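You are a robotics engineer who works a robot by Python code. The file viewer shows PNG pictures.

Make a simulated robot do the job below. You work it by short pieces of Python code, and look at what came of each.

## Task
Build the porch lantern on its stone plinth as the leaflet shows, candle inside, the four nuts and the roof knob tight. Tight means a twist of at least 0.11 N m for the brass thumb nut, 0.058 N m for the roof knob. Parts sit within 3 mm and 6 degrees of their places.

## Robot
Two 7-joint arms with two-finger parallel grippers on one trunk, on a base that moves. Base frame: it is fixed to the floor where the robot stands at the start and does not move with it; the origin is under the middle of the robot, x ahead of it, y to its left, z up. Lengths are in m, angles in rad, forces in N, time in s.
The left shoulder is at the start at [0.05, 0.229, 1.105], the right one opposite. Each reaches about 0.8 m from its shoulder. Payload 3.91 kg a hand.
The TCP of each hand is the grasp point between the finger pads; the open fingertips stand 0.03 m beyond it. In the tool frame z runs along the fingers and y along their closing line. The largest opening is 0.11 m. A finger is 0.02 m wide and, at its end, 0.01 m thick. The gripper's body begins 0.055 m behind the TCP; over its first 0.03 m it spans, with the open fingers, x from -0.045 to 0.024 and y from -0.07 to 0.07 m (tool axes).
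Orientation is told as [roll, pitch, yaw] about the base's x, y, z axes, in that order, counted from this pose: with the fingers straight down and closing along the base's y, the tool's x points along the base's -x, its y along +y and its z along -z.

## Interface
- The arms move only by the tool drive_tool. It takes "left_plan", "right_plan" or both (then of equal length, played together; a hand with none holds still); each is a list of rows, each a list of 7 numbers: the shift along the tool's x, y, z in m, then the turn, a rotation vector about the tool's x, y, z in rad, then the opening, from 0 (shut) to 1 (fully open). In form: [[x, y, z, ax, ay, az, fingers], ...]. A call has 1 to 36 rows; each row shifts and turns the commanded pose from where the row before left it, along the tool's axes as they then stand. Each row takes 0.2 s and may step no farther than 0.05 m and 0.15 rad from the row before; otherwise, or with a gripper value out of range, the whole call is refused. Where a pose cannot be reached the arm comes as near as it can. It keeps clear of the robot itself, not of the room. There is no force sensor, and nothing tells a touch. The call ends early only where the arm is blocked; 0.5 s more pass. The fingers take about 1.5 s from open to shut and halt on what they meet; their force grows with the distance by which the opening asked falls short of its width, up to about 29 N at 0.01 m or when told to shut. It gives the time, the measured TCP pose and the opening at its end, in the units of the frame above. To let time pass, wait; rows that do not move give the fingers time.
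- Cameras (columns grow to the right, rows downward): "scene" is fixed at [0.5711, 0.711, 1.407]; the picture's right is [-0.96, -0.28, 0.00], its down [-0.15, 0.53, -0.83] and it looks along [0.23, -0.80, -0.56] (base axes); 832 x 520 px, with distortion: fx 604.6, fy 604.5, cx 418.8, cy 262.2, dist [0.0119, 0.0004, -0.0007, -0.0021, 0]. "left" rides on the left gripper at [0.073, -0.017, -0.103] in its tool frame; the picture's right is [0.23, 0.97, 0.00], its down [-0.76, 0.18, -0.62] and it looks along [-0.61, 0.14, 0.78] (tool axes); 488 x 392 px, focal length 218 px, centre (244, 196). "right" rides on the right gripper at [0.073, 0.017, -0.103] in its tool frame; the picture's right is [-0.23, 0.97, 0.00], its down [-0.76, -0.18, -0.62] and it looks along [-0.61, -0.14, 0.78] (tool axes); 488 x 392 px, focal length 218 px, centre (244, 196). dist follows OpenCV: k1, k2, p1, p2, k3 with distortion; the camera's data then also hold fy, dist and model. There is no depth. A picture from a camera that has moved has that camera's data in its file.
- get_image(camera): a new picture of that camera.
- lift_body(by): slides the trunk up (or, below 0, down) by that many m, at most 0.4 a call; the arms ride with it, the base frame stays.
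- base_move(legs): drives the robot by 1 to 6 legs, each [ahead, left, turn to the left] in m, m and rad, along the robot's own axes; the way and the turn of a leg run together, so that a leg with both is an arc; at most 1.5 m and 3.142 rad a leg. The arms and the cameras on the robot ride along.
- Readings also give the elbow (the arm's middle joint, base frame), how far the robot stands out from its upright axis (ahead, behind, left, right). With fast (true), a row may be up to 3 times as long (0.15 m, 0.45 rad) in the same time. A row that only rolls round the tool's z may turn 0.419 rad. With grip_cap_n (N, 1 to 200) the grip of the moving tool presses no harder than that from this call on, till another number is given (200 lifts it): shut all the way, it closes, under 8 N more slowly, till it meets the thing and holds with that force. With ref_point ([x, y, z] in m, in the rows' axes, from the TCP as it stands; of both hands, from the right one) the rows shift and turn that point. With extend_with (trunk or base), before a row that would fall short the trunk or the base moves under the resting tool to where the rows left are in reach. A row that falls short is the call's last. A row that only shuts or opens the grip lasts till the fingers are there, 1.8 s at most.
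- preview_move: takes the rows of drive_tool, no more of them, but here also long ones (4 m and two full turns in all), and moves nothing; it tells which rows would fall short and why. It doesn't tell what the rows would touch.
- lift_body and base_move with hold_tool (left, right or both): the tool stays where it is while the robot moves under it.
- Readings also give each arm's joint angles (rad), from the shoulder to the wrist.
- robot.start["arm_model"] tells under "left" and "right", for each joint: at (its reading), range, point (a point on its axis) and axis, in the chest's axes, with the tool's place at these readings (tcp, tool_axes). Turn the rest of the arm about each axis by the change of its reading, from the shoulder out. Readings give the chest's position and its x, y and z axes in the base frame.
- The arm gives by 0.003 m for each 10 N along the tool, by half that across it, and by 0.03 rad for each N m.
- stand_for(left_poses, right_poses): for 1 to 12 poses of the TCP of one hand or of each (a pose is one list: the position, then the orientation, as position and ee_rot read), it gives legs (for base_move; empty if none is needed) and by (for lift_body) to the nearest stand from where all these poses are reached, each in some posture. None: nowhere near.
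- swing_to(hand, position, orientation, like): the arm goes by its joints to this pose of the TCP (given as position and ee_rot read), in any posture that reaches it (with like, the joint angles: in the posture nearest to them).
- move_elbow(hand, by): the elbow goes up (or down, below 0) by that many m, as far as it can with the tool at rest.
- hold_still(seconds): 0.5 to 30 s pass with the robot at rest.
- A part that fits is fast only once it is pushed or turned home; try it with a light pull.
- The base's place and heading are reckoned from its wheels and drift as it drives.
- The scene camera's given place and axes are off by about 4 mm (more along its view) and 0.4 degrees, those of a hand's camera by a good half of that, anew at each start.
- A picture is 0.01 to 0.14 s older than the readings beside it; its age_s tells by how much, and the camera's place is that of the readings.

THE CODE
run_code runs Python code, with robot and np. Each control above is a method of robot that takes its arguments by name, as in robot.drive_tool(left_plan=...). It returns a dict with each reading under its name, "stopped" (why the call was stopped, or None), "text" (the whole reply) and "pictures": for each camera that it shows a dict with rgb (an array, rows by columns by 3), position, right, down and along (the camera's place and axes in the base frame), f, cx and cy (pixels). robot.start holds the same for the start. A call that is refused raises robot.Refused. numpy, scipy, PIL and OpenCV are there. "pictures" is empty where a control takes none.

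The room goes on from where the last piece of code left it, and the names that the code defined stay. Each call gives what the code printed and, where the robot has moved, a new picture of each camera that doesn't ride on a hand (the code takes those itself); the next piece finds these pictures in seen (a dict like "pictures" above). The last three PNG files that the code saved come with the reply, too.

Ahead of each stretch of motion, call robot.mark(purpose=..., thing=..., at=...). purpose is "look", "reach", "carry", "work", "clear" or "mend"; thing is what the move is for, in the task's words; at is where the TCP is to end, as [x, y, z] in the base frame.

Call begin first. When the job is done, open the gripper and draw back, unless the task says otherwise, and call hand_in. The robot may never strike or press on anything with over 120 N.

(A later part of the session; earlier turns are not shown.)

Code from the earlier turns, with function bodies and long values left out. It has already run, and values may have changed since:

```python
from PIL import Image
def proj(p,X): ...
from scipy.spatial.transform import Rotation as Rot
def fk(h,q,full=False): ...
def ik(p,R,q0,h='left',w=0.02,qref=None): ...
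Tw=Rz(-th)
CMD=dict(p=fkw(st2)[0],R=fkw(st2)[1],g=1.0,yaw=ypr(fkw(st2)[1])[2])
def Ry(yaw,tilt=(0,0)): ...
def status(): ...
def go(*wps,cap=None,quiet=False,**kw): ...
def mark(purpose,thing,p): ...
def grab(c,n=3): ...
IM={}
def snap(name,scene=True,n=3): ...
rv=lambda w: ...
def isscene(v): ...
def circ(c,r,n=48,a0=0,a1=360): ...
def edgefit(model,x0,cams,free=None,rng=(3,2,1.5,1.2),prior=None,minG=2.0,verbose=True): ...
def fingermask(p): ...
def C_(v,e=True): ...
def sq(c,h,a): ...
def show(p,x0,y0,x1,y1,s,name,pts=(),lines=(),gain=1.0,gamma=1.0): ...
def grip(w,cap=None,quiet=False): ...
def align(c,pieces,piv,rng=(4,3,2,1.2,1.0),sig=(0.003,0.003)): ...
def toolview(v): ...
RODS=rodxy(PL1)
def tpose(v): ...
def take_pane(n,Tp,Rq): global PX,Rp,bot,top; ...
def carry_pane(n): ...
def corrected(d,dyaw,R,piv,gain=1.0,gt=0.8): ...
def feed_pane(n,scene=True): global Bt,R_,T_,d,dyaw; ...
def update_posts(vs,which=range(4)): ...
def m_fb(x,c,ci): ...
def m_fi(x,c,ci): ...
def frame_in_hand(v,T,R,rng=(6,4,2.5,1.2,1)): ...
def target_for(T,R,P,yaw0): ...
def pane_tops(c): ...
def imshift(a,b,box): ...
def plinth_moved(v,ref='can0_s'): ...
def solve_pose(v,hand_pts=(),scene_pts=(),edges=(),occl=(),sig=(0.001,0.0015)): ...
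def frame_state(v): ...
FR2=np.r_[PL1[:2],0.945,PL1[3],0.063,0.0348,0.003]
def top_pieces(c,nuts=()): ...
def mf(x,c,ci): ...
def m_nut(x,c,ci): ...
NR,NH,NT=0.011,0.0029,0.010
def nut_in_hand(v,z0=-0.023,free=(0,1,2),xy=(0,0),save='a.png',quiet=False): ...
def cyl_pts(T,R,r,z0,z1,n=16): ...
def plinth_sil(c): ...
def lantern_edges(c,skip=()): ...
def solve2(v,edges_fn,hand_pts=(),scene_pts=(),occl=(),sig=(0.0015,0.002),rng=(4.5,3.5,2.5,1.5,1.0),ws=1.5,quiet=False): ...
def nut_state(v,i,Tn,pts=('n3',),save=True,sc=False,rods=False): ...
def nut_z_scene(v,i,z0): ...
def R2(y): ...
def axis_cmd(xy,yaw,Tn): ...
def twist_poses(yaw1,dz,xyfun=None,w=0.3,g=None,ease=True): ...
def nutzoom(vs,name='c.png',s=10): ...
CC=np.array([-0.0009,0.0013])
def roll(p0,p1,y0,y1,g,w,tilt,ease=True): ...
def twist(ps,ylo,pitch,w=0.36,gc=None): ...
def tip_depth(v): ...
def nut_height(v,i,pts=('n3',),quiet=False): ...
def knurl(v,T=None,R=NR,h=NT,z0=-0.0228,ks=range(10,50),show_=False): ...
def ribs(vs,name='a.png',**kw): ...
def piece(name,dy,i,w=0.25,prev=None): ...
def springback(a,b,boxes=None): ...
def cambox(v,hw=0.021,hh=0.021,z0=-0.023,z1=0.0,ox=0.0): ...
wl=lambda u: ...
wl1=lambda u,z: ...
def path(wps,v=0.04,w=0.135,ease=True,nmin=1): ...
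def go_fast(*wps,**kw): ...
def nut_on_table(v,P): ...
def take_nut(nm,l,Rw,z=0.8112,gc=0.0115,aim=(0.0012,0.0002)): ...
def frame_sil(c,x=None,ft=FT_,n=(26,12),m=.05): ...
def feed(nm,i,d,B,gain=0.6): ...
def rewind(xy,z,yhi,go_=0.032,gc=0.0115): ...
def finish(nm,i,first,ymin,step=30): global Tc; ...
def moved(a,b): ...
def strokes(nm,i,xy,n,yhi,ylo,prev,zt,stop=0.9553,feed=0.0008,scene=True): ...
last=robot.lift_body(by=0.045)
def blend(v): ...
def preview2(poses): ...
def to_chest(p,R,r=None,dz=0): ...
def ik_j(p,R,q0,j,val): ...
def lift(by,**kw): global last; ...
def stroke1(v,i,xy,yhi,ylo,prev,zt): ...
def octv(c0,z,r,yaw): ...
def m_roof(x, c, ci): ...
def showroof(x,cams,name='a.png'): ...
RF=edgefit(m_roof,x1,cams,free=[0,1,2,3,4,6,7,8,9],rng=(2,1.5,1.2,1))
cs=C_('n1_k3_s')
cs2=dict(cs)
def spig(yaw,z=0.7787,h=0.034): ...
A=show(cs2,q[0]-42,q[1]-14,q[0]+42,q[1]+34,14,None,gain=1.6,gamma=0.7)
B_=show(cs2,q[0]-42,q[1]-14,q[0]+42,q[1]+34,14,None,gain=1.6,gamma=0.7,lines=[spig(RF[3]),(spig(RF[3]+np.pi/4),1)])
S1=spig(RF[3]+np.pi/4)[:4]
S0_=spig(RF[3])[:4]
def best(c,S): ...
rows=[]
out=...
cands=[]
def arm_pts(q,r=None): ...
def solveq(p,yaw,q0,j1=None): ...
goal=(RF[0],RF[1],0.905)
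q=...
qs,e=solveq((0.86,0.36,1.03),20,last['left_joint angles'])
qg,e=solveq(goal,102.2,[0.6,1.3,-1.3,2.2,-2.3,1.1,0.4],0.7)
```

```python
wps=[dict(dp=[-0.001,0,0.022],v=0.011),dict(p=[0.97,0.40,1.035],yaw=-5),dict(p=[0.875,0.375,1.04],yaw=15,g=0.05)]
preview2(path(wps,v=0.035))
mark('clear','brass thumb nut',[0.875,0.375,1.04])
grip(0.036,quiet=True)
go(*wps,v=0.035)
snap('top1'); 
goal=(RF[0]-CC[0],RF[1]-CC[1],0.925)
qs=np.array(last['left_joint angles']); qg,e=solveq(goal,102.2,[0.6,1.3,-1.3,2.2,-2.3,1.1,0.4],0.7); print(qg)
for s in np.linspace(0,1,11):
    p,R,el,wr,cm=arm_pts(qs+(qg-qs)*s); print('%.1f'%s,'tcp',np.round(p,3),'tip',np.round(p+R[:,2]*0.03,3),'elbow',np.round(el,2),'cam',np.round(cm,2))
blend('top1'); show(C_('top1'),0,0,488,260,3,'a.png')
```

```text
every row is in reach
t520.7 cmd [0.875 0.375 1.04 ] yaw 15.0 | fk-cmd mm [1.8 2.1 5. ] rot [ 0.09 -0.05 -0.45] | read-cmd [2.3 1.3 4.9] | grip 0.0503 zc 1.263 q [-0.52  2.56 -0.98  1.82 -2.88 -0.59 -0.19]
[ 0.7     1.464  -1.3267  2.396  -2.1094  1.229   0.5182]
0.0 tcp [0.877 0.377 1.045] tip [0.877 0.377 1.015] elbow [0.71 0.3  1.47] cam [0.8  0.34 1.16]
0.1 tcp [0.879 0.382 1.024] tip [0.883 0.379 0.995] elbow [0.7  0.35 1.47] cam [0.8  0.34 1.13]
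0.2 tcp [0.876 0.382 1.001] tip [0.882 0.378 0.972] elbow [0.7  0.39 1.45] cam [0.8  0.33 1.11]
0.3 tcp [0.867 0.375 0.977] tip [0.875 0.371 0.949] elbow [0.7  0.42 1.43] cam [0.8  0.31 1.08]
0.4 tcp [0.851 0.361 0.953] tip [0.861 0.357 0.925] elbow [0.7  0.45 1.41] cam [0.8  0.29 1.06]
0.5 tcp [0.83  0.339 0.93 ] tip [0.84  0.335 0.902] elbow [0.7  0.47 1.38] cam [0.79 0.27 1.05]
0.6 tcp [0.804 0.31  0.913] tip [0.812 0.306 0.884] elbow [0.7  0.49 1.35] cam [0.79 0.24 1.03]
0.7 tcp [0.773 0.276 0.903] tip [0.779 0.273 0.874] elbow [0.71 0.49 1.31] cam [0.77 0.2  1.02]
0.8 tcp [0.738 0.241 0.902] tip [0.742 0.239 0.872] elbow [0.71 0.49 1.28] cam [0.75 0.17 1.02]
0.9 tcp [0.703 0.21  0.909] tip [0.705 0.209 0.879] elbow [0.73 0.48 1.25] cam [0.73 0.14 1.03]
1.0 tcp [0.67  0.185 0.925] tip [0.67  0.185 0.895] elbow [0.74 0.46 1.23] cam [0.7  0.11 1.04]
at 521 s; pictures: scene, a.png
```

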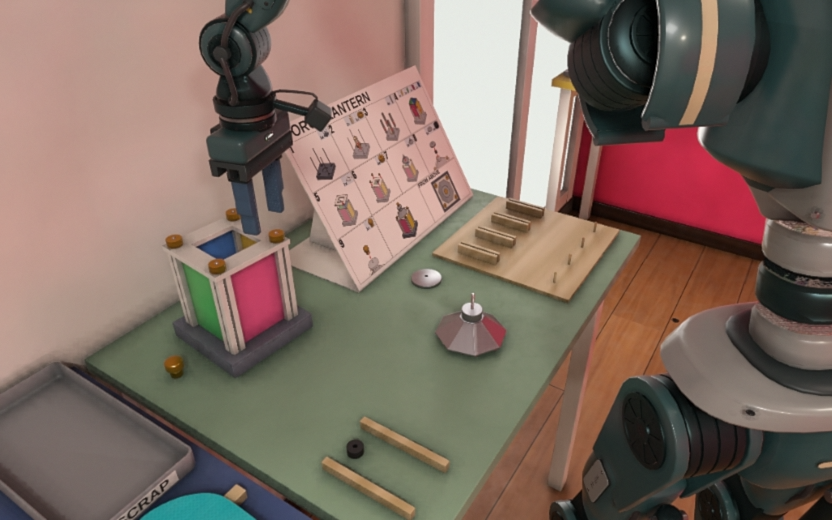

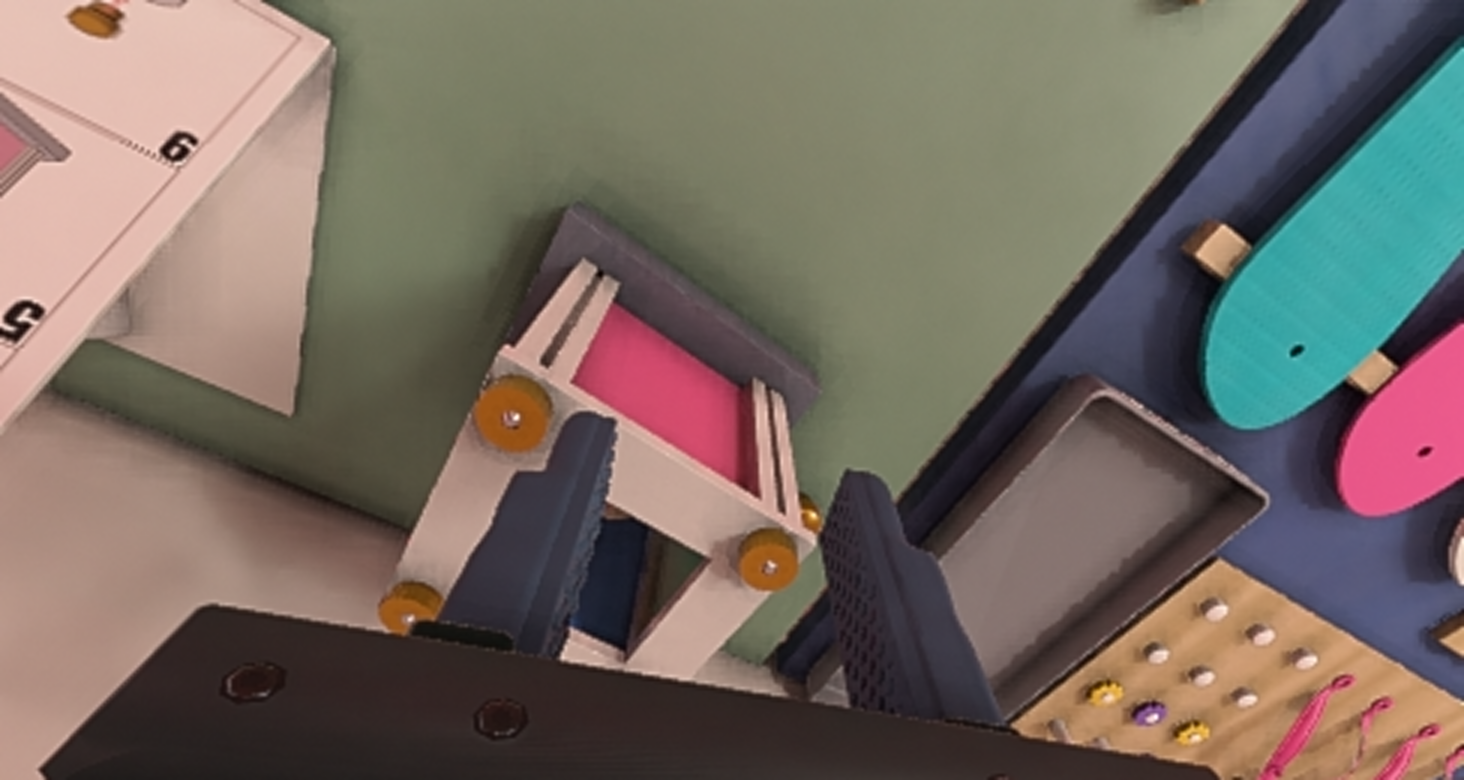

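```python
for tgt in[(0.81,0.35,1.0),(0.81,0.33,1.02),(0.80,0.38,1.0),(0.80,0.36,0.96),(0.82,0.40,1.0)]:
    print(tgt); preview2(path([dict(p=tgt,yaw=35)],v=0.03))
    qs2,e=solveq(tgt,35,qs); mx=max(arm_pts(qs2+(qg-qs2)*s)[0][0]+arm_pts(qs2+(qg-qs2)*s)[1][0,2]*0.03 for s in np.linspace(0,1,21)); mn=min(arm_pts(qs2+(qg-qs2)*s)[0][2] for s in np.linspace(0,1,21)); print(np.round(qs2,2),round(e,4),'max u %.3f min z %.3f'%(mx,mn))
```

```text
(0.81, 0.35, 1.0)
every row is in reach
[-0.53  2.55 -0.91  2.08 -2.81 -0.31  0.12] 0.0 max u 0.824 min z 0.908
(0.81, 0.33, 1.02)
left hand would fall short: row 1, 2, 3 (row 1: joint 2, 5 at its end (1 is at the shoulder); short by 0.009 m and 0.035 rad; another posture of the arm reaches the last pose; with extend_with the robot looks for a place from which the rows are in reach)
[-0.45  2.55 -0.91  2.1  -2.84 -0.33  0.15] 0.0098 max u 0.828 min z 0.912
(0.8, 0.38, 1.0)
every row is in reach
[-0.49  2.52 -1.01  2.09 -2.71 -0.31 -0.06] 0.0 max u 0.807 min z 0.904
(0.8, 0.36, 0.96)
every row is in reach
[-0.6   2.43 -0.87  2.07 -2.7  -0.2  -0.03] 0.0 max u 0.809 min z 0.901
(0.82, 0.4, 1.0)
every row is in reach
[-0.51  2.48 -1.04  1.99 -2.73 -0.38 -0.07] 0.0 max u 0.823 min z 0.897
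at 521 s; pictures: scene
```

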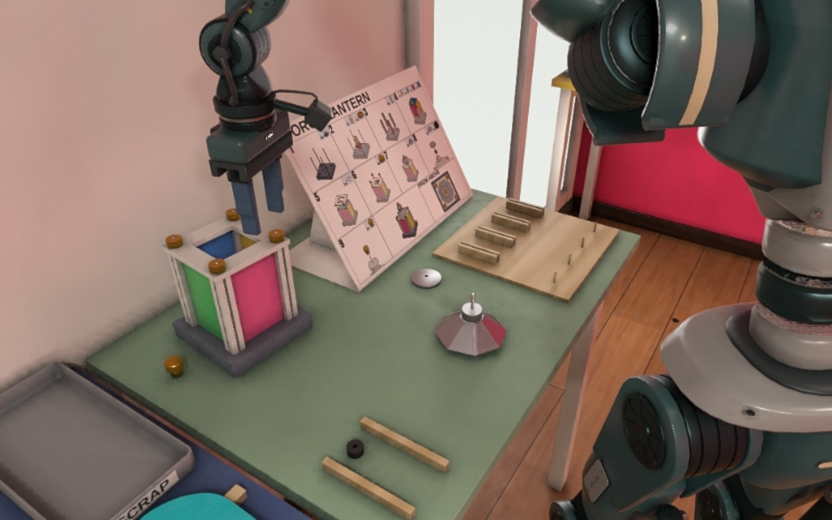

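```python
mark('reach','roof',[RF[0],RF[1],0.851])
go(dict(p=[0.81,0.356,1.0],yaw=35),v=0.03,quiet=True)
goal=np.array([RF[0]-CC[0],RF[1]-CC[1],0.92]); yw=102.2
qg,e=solveq(goal,yw,qg,0.7)
pb=Tw.T@goal; th_=np.arctan2(Tw.T[1,0],Tw.T[0,0]); print(np.degrees(th_))
last=robot.swing_to(hand='left',position=[float(k) for k in pb],orientation=[0.0,0.0,float(np.radians(yw)+th_)],like=[float(k) for k in qg])
print(last['stopped'],last['text'][:200])
CMD.update(p=goal.copy(),R=Ry(yw),yaw=yw); status()
snap('rf_a'); blend('rf_a'); c=C_('rf_a')
x=edgefit(m_roof,RF,[c],free=[0,1,3],rng=(4,3,2,1.2,1)); print(np.round((x-RF)[:2]*1000,1),np.degrees(x[3]-RF[3]))
show(c,100,40,400,240,4,'a.png',lines=m_roof(x,c,0))
```

```text
-16.6
None clock: 524.7
left_position: [0.6945, -0.0149, 0.9195]
left_ee_rot: [-0.003, 0.001, 1.5]
left_grip_width: 0.0503
left_joint angles: [0.679, 1.456, -1.319, 2.391, -2.128, 1.227, 0.529]
left_elbow: [0.83
t524.7 cmd [0.6697 0.1848 0.92  ] yaw 102.2 | fk-cmd mm [-1.1  0.4  0.2] rot [ 0.03 -0.26  0.23] | read-cmd [ 0.1 -0.7 -0.5] | grip 0.0503 zc 1.263 q [ 0.68  1.46 -1.32  2.39 -2.13  1.23  0.53]
fit [0.6687 0.1867 0.7864 0.2092 0.056  0.818  0.017  0.0159 0.8303 0.8605] n,med [(154, 0.21)]
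[-0.1  0.6] -0.19297253515183269
at 525 s; pictures: scene, a.png
```

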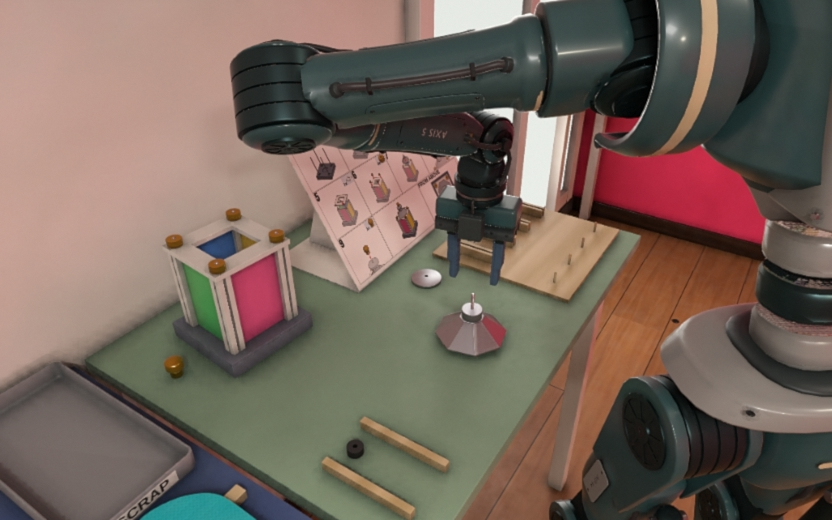

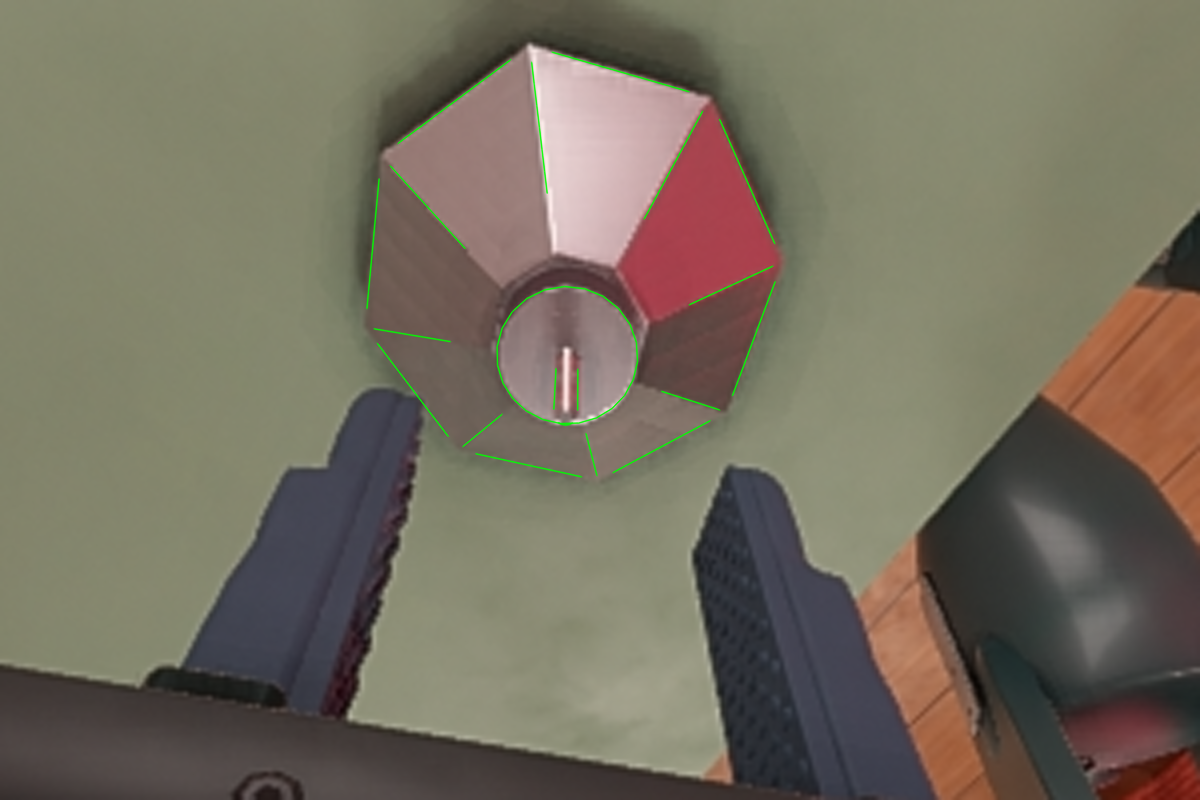

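```python
tp,Rw=tpose('rf_a'); l=Rw.T@(x[:3]-tp); print(l*1000)
dxy=Rw@np.r_[l[:2]-[0.0005,0.0002],0]
go(dict(p=[CMD['p'][0]+dxy[0],CMD['p'][1]+dxy[1],0.872],v=0.012),dict(p=[CMD['p'][0]+dxy[0],CMD['p'][1]+dxy[1],0.851],g=0.045,v=0.006))
snap('rf_b'); blend('rf_b'); c=C_('rf_b')
x=edgefit(m_roof,RF,[c],free=[0,1,2,3],rng=(3,2,1.2,1)); tp,Rw=tpose('rf_b'); print(np.round((x-RF)[:3]*1000,1),np.degrees(x[3]-RF[3]),'in hand',Rw.T@(x[:3]-tp)*1000)
show(c,100,40,400,240,4,'a.png',lines=m_roof(x,c,0))
show(C_('rf_b_s'),425,270,520,365,9,'b.png')
```

```text
[   1.771     0.1752 -133.9728]
t526.7 cmd [0.6695 0.1861 0.851 ] yaw 102.2 | fk-cmd mm [-1.2 -0.2 -1.2] rot [ 0.06 -0.05 -0.11] | read-cmd [ 0.  -0.2 -0.3] | grip 0.0458 zc 1.263 q [ 0.56  1.33 -1.39  2.22 -2.29  1.11  0.54]
fit [0.668  0.1868 0.7869 0.2189 0.056  0.818  0.017  0.0159 0.8303 0.8605] n,med [(122, 0.19)]
[-0.9  0.7  0.5] 0.3622269110630623 in hand [  0.9504   0.5718 -63.2107]
at 527 s; pictures: scene, a.png, b.png
```

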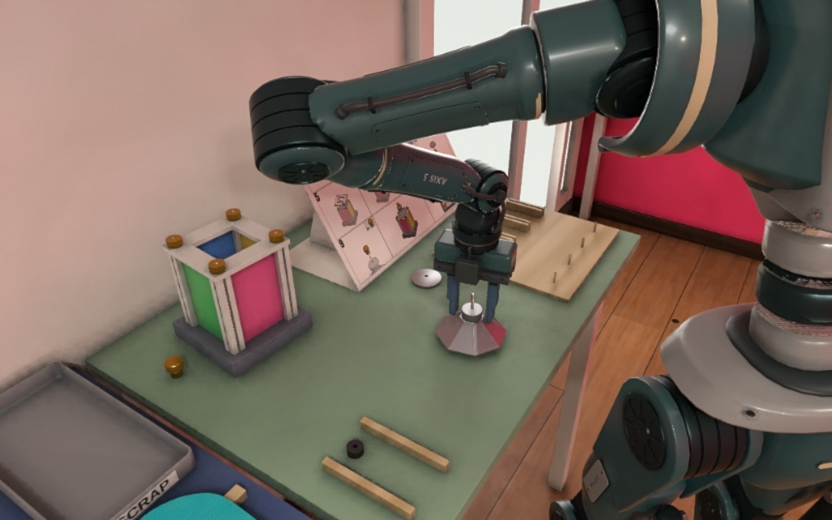

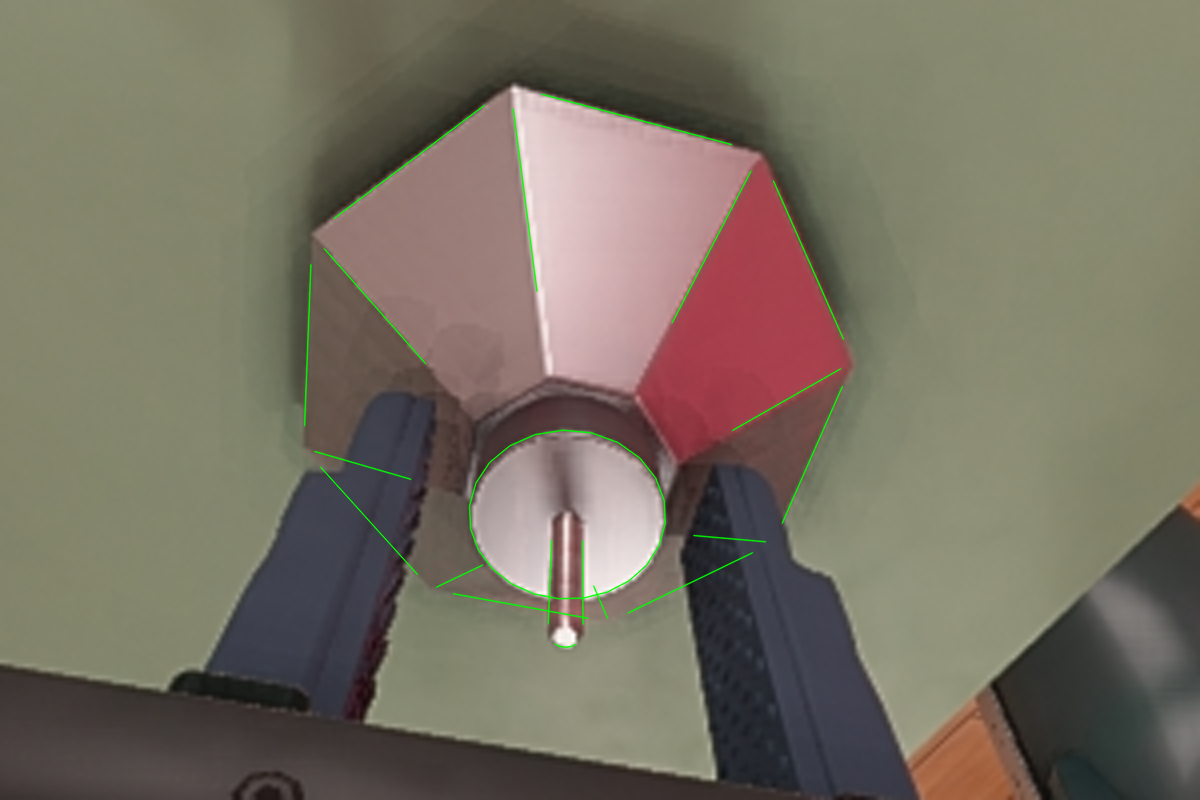

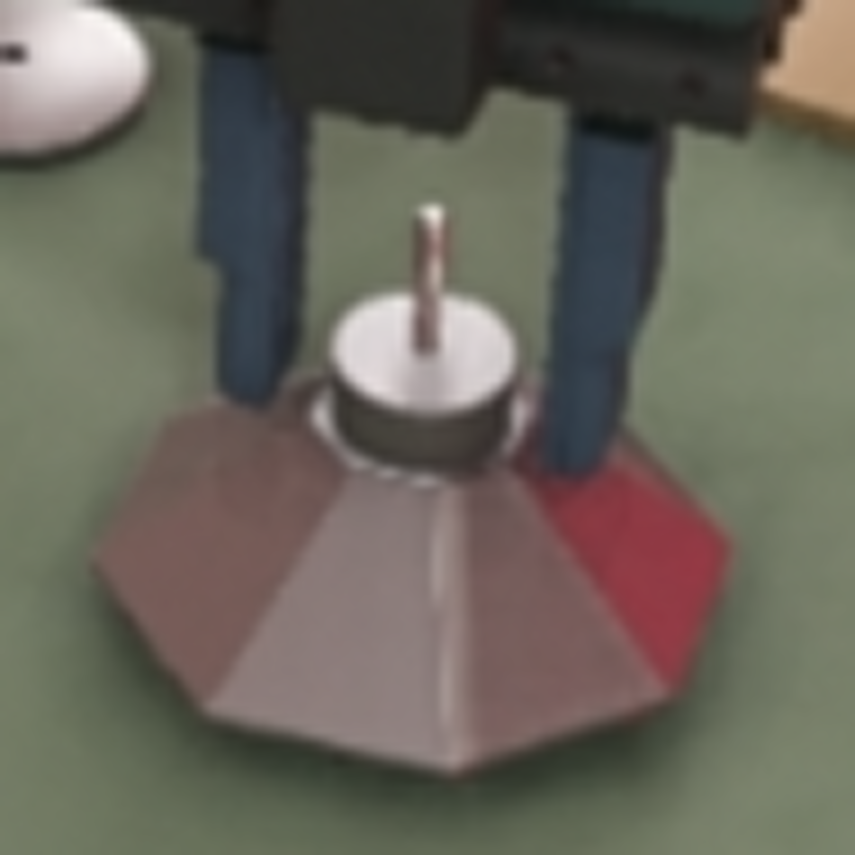

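```python
grip(0.02)
snap('rf_c',scene=False)
def roof_in_hand(v,x0=None,save='c.png'):
    c=toolview(v); c['mask']=fingermask(IM[v])
    x=RF.copy(); x[:4]=[0.001,0.0002,-0.0632,RF[3]-np.radians(102.2)] if x0 is None else x0
    dz=x[2]-RF[2]; x[[5,8,9]]+=dz
    pieces=m_roof(x,c,0); T=x[:3].copy(); R=np.eye(3)
    for rg in((3,2,1.2,1),(1.2,1)):
        e,X,E,N,med=align(c,[(k-x[:3])@R.T+T for k in pieces],T,rng=rg,sig=(0.002,0.02)); T=T+e[:3]; R=rv(e[3:])@R
    Rr=R@rv([0,0,x[3]+np.pi/4])
    print('roof in hand',np.round(T*1000,1),np.round(np.degrees(Rot.from_matrix(R).as_rotvec()),2),len(X),'%.2f'%med)
    if save: show(c,100,40,400,240,4,save,lines=[(k-x[:3])@R.T+T for k in pieces])
    return T,Rr
Tr,Rr=roof_in_hand('rf_c',save=None)
assert 0.028<last['left_grip_width']<0.034
yaw_r=np.degrees(np.arctan2(Rr[1,0],Rr[0,0])); yT=np.degrees(FR2[3])-yaw_r; yT+=90*round((127.7-yT)/90); print(yT)
xy=axis_cmd(FR2,yT,Tr)
wps=[dict(dp=[0.003,0.002,0.025],yaw=103,v=0.011),dict(p=[0.77,0.25,1.0],yaw=113,v=0.03),dict(p=[0.89,0.32,1.06],yaw=123,v=0.03),dict(p=[xy[0],xy[1],1.04],yaw=yT,v=0.015)]
preview2(path(wps))
mark('carry','roof',[xy[0],xy[1],1.01])
go(*wps)
snap('rf_d'); Tr,Rr=roof_in_hand('rf_d')
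```

```text
t527.5 cmd [0.6695 0.1861 0.851 ] yaw 102.2 | fk-cmd mm [-1.3 -0.2 -1.2] rot [ 0.06 -0.05 -0.11] | read-cmd [-0.1 -0.2 -0.3] | grip 0.0307 zc 1.263 q [ 0.56  1.33 -1.39  2.22 -2.29  1.11  0.54]
roof in hand [  0.9   0.  -63.1] [ 0.09 -0.55  0.27] 111 0.18
127.49602525546403
every row is in reach
t532.2 cmd [0.9752 0.3667 1.04  ] yaw 127.5 | fk-cmd mm [0.1 0.3 0. ] rot [-0.11 -0.05  0.11] | read-cmd [ 1.2 -1.1  0.3] | grip 0.0307 zc 1.263 q [ 0.82  1.7  -1.05  1.34 -1.43  1.37 -0.4 ]
roof in hand [  0.8   0.  -62.9] [-0.12  0.42 -0.05] 104 0.20
at 532 s; pictures: scene, c.png
```

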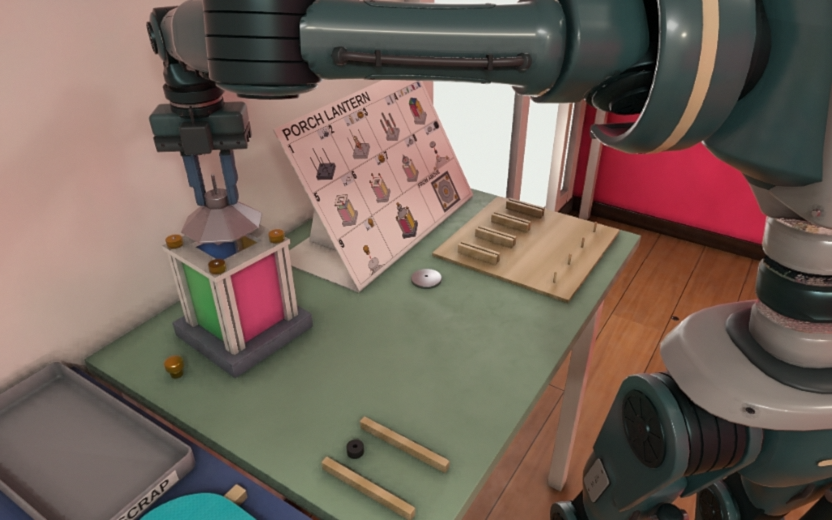

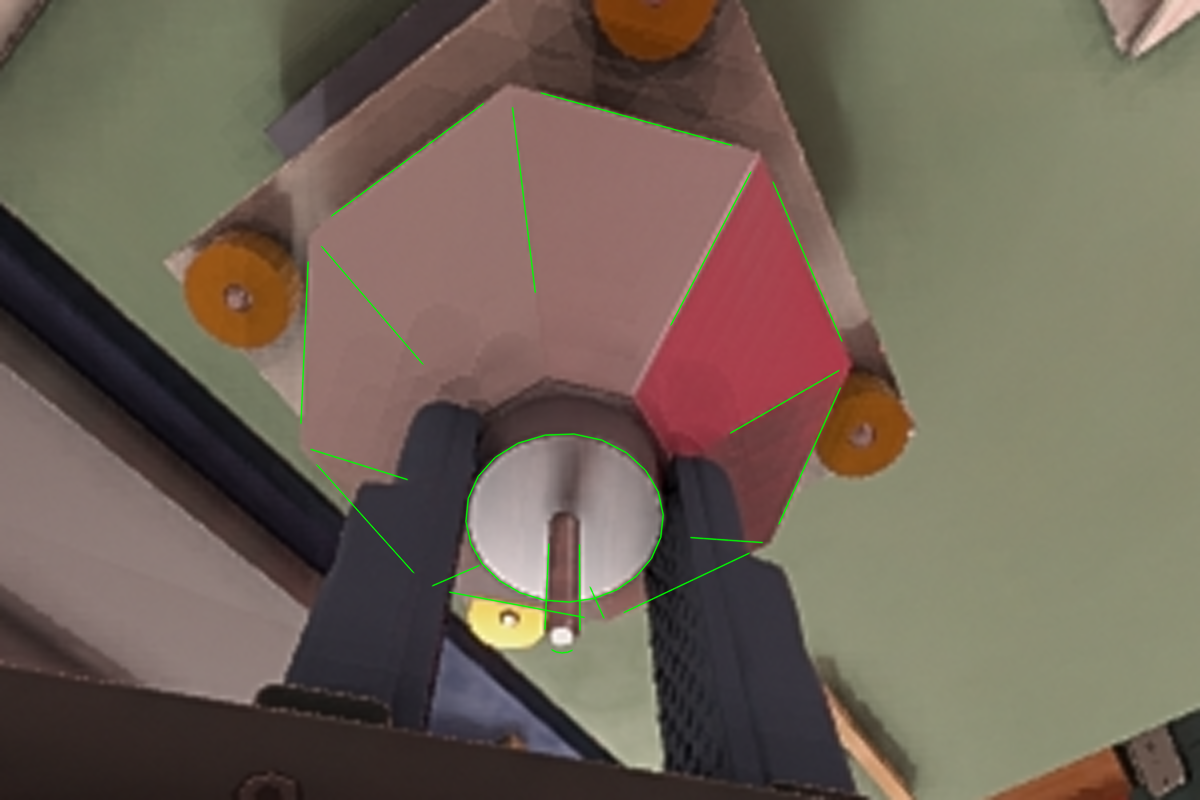

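```python
def roof_pieces(T,R,c):
    x=RF.copy(); x[:4]=[T[0],T[1],T[2],np.arctan2(R[1,0],R[0,0])-np.pi/4]; x[[5,8,9]]+=T[2]-RF[2]; c=dict(c); c.pop('vis',None); return m_roof(x,c,0),x
def top_edges(c): return frame_sil(c)+[circ(np.r_[RODS[j][:2],0.955],NR,24) for j in range(4)]
def roof_state(v,save=True):
    blend(v); tp,Rw=tpose(v); T=tp+Rw@Tr
    occ=[np.vstack([octv(T,T[2],0.0585,np.arctan2((Rw@Rr)[1,0],(Rw@Rr)[0,0])),cyl_pts(T,np.eye(3),0.017,0.03,0.045)])]
    tp,Rw=solve2(v,top_edges,[],[],occ); T=tp+Rw@Tr; R=Rw@Rr
    dyaw=-((np.degrees(np.arctan2(R[1,0],R[0,0])-FR2[3])+45)%90-45); d=np.r_[FR2[:2]-T[:2],0]
    print('roof off',np.round(-d[:2]*1000,1),'dyaw %.2f'%dyaw,'rim z %.4f spigot above frame %.1f'%(T[2],(T[2]-0.0078-FR2[2])*1000),'tilt',np.round(np.degrees(np.cross([0,0,1],R[:,2]))[:2],2))
    cs=C_(v+'_s'); L,x=roof_pieces(T,R,cs); cs.pop('vis',None)
    xs=edgefit(lambda y,c,ci:m_roof(np.r_[y[:5],x[5]+y[2]-x[2],x[6:8],x[8:]+y[2]-x[2]],c,ci),x,[cs],free=[0,1,3],rng=(2,1.2,1),verbose=False); print(' scene says',np.round((xs[:2]-FR2[:2])*1000,1),'dyaw %.2f'%(dyaw-np.degrees(xs[3]-x[3])))
    if save:
        c=C_(v); show(c,100,0,400,220,4,'a.png',lines=top_edges(c)+[(k,1) for k in roof_pieces(T,R,c)[0]])
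        q=proj(cs,T); show(cs,q[0]-70,q[1]-60,q[0]+70,q[1]+65,8,'b.png',lines=L+[(np.array(sq(T-[0,0,0.0078],0.034,np.arctan2(R[1,0],R[0,0]))),1)])
    return d,dyaw,T,R
Tr=np.array([0.00085,0.0,-0.063]); Rr=rv([0,0,np.arctan2(Rr[1,0],Rr[0,0])+0.002])
d,dyaw,T_,R_=roof_state('rf_d')
cs=C_('rf_d_s'); q=proj(cs,T_); show(cs,q[0]-50,q[1]-10,q[0]+50,q[1]+45,12,'c.png',gamma=0.8)
```

```text
hand pts [] scene pts [] edges 125 0.25
 true-cmd [ 0.7 -1.1 -0.1] [-0.15 -0.01  0.18]
roof off [ 0.8 -1.7] dyaw 0.03 rim z 0.9769 spigot above frame 24.5 tilt [-0.15 -0.01]
 scene says [ 0.5 -0.7] dyaw -1.08
at 532 s; pictures: a.png, b.png, c.png
```

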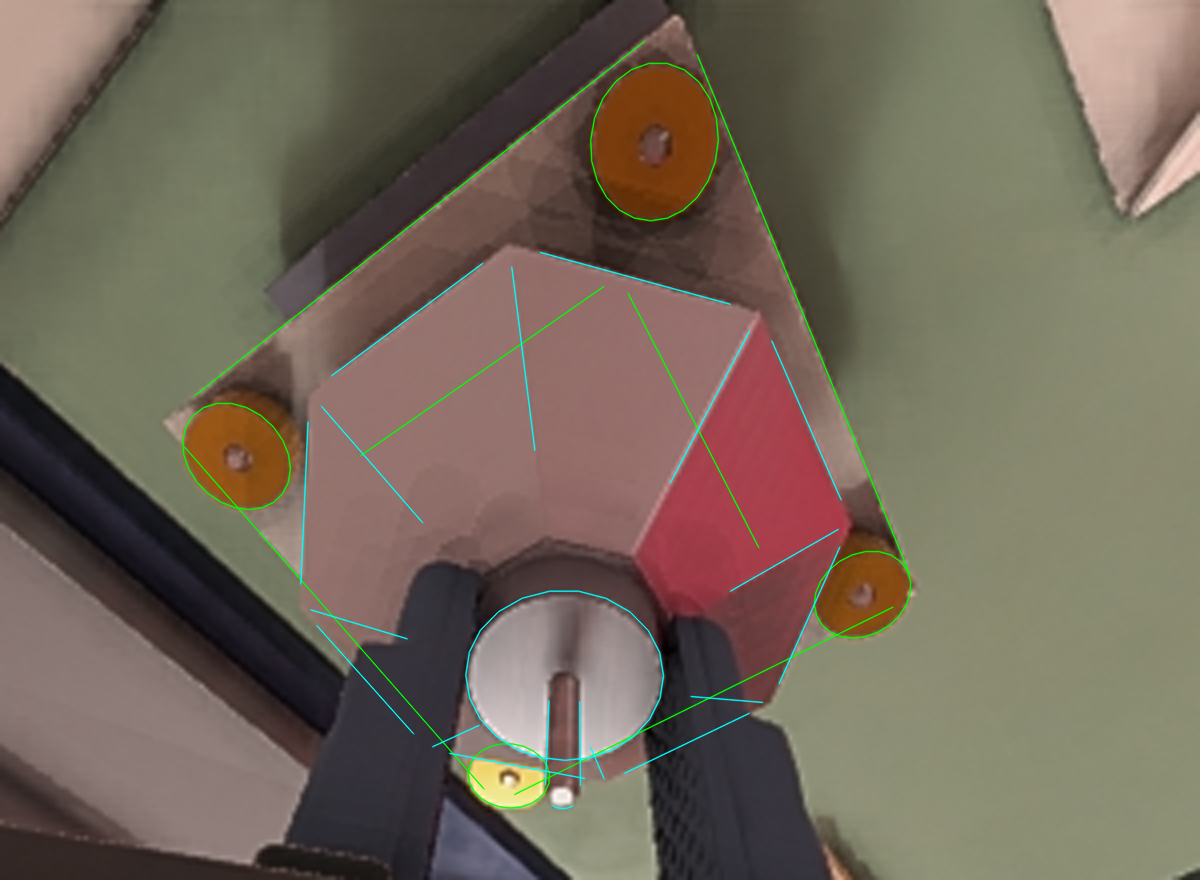

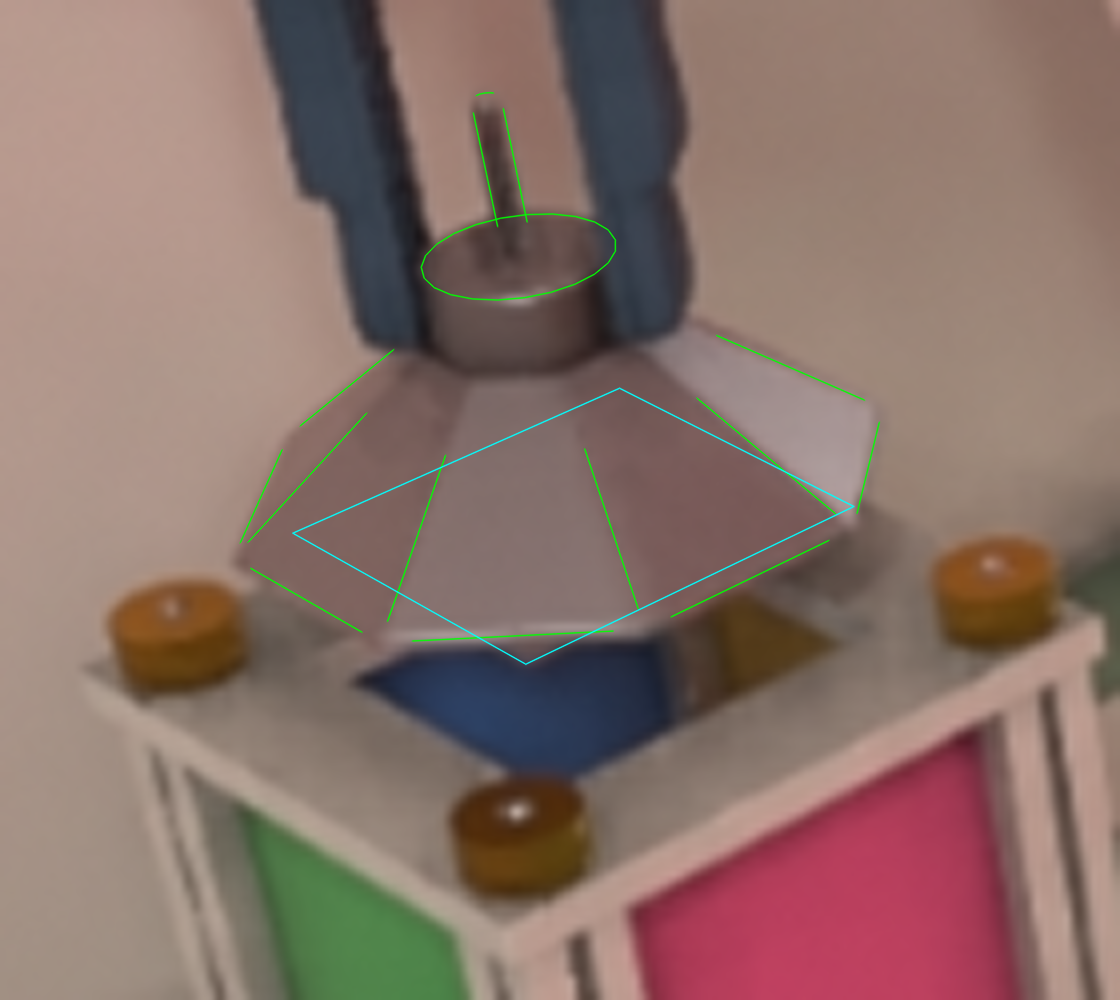

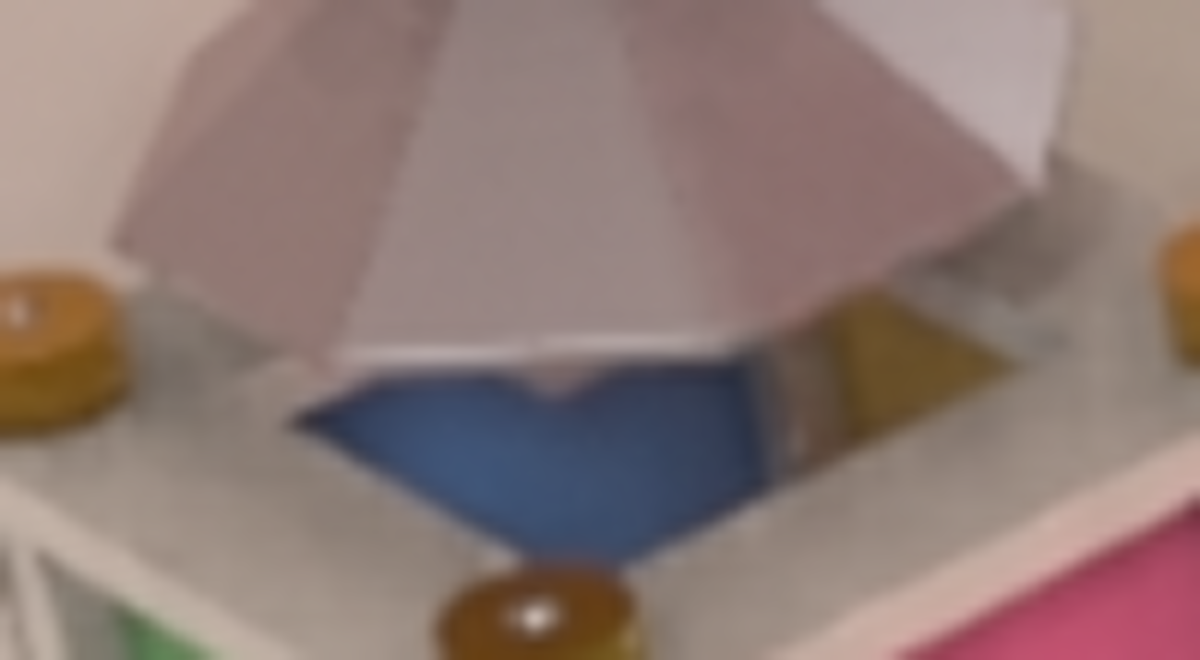

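```python
go(dict(dp=[-0.0007,0.0014,-(T_[2]-0.0078-FR2[2]-0.003)],yaw=CMD['yaw']-0.15,v=0.004))
snap('rf_e'); d,dyaw,T_,R_=roof_state('rf_e')
```

```text
t533.9 cmd [0.9745 0.3681 1.0185] yaw 127.3 | fk-cmd mm [-0.3  0.1 -1.5] rot [-0.16  0.02  0.27] | read-cmd [ 1.1 -0.7 -2.1] | grip 0.0307 zc 1.263 q [ 0.79  1.69 -1.09  1.34 -1.42  1.3  -0.4 ]
 hand pts [] scene pts [] edges 163 0.27
 true-cmd [ 0.4 -1.1 -1.6] [-0.13 -0.01  0.25]
roof off [-0.2 -0.3] dyaw 0.10 rim z 0.9539 spigot above frame 1.5 tilt [-0.13 -0.01]
 scene says [-0.6  0.6] dyaw -0.94
at 534 s; pictures: scene, a.png, b.png
```

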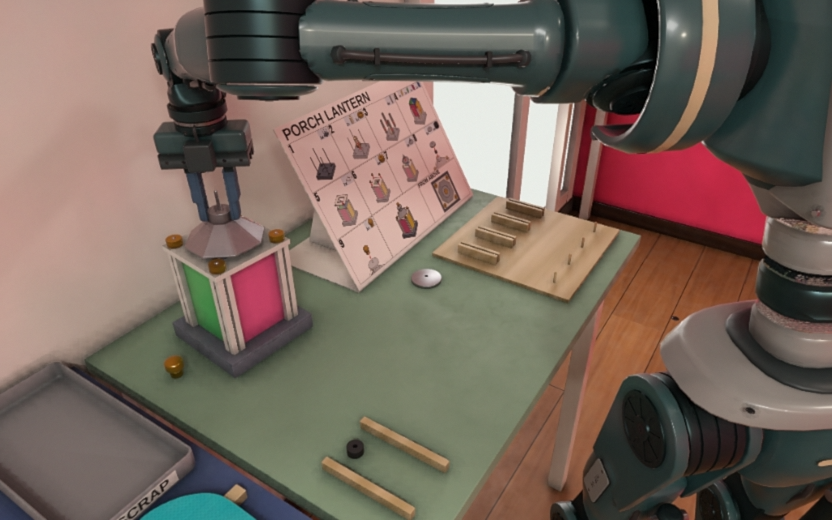

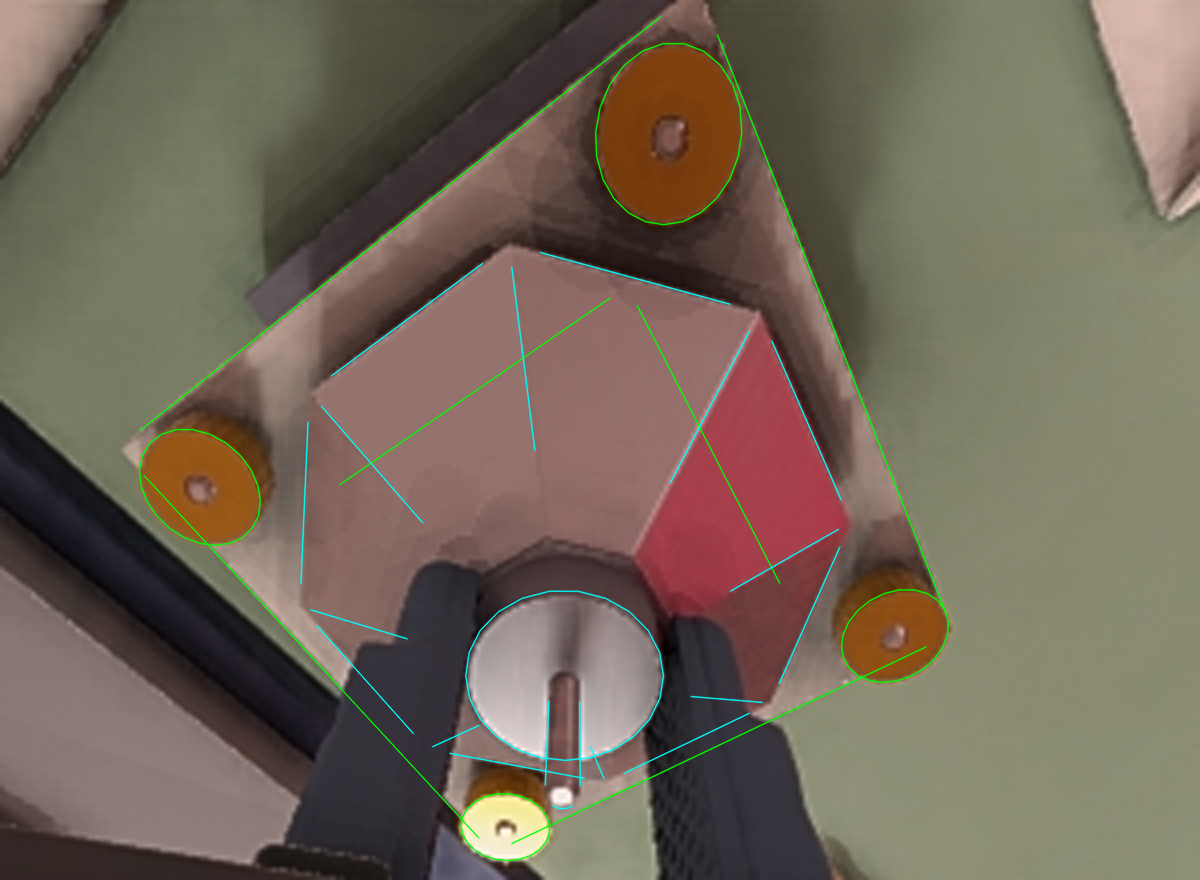

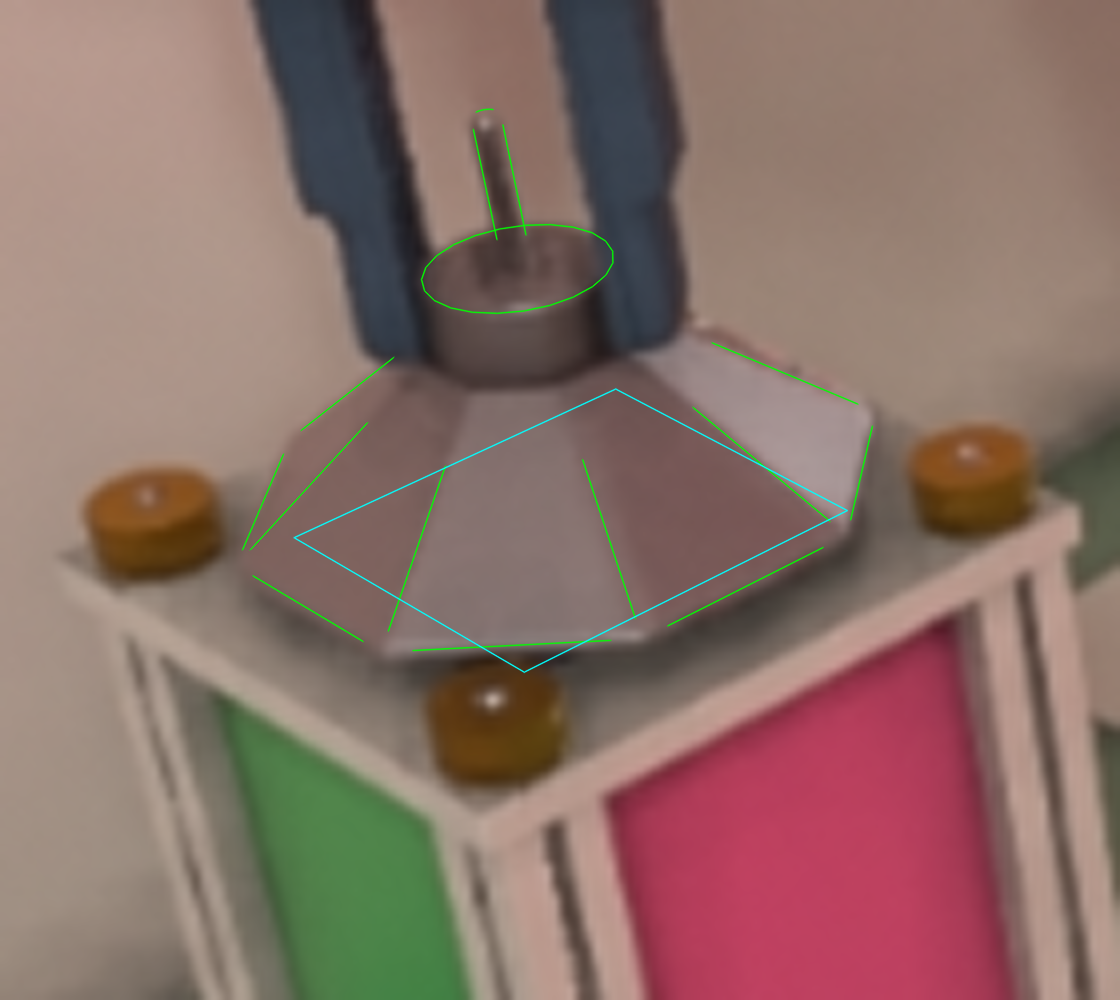

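```python
go(dict(dp=[0.0002,0.0,-0.005],v=0.0011))
snap('rf_f'); d,dyaw,T_,R_=roof_state('rf_f'); roof_in_hand('rf_f',save=None)
if T_[2]<0.9502:
    go(dict(dp=[0,0,-(T_[2]-0.9455)],v=0.0011))
    snap('rf_g'); d,dyaw,T_,R_=roof_state('rf_g'); roof_in_hand('rf_g',save=None)
```

```text
t535.2 cmd [0.9747 0.3681 1.0135] yaw 127.3 | fk-cmd mm [-0.9  0.4 -0.8] rot [-0.25  0.03  0.25] | read-cmd [-1.2 -0.7  0.3] | grip 0.0307 zc 1.263 q [ 0.79  1.69 -1.1   1.34 -1.41  1.29 -0.41]
 hand pts [] scene pts [] edges 164 0.26
 true-cmd [ 0.3 -0.3 -0.4] [-0.19  0.    0.25]
roof off [-0.2  0.4] dyaw 0.11 rim z 0.9501 spigot above frame -2.3 tilt [-0.19  0.  ]
 scene says [-0.4  1. ] dyaw -1.05
roof in hand [  0.8   0.1 -63. ] [-0.05  0.26 -0.02] 102 0.11
t536.6 cmd [0.9747 0.3681 1.0089] yaw 127.3 | fk-cmd mm [-0.5  0.1  0.4] rot [0.09 0.08 0.04] | read-cmd [-0.2  0.3  1.9] | grip 0.0307 zc 1.263 q [ 0.78  1.68 -1.1   1.33 -1.42  1.29 -0.41]
 hand pts [] scene pts [] edges 159 0.25
 true-cmd [ 0.4 -0.7  0.7] [0.03 0.08 0.05]
roof off [-0.1  0.2] dyaw 0.31 rim z 0.9466 spigot above frame -5.8 tilt [0.03 0.08]
 scene says [-0.3  1. ] dyaw -0.76
roof in hand [  1.    0.2 -63.2] [-0.05  0.3   0.01] 102 0.15
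at 537 s; pictures: scene, a.png, b.png
```

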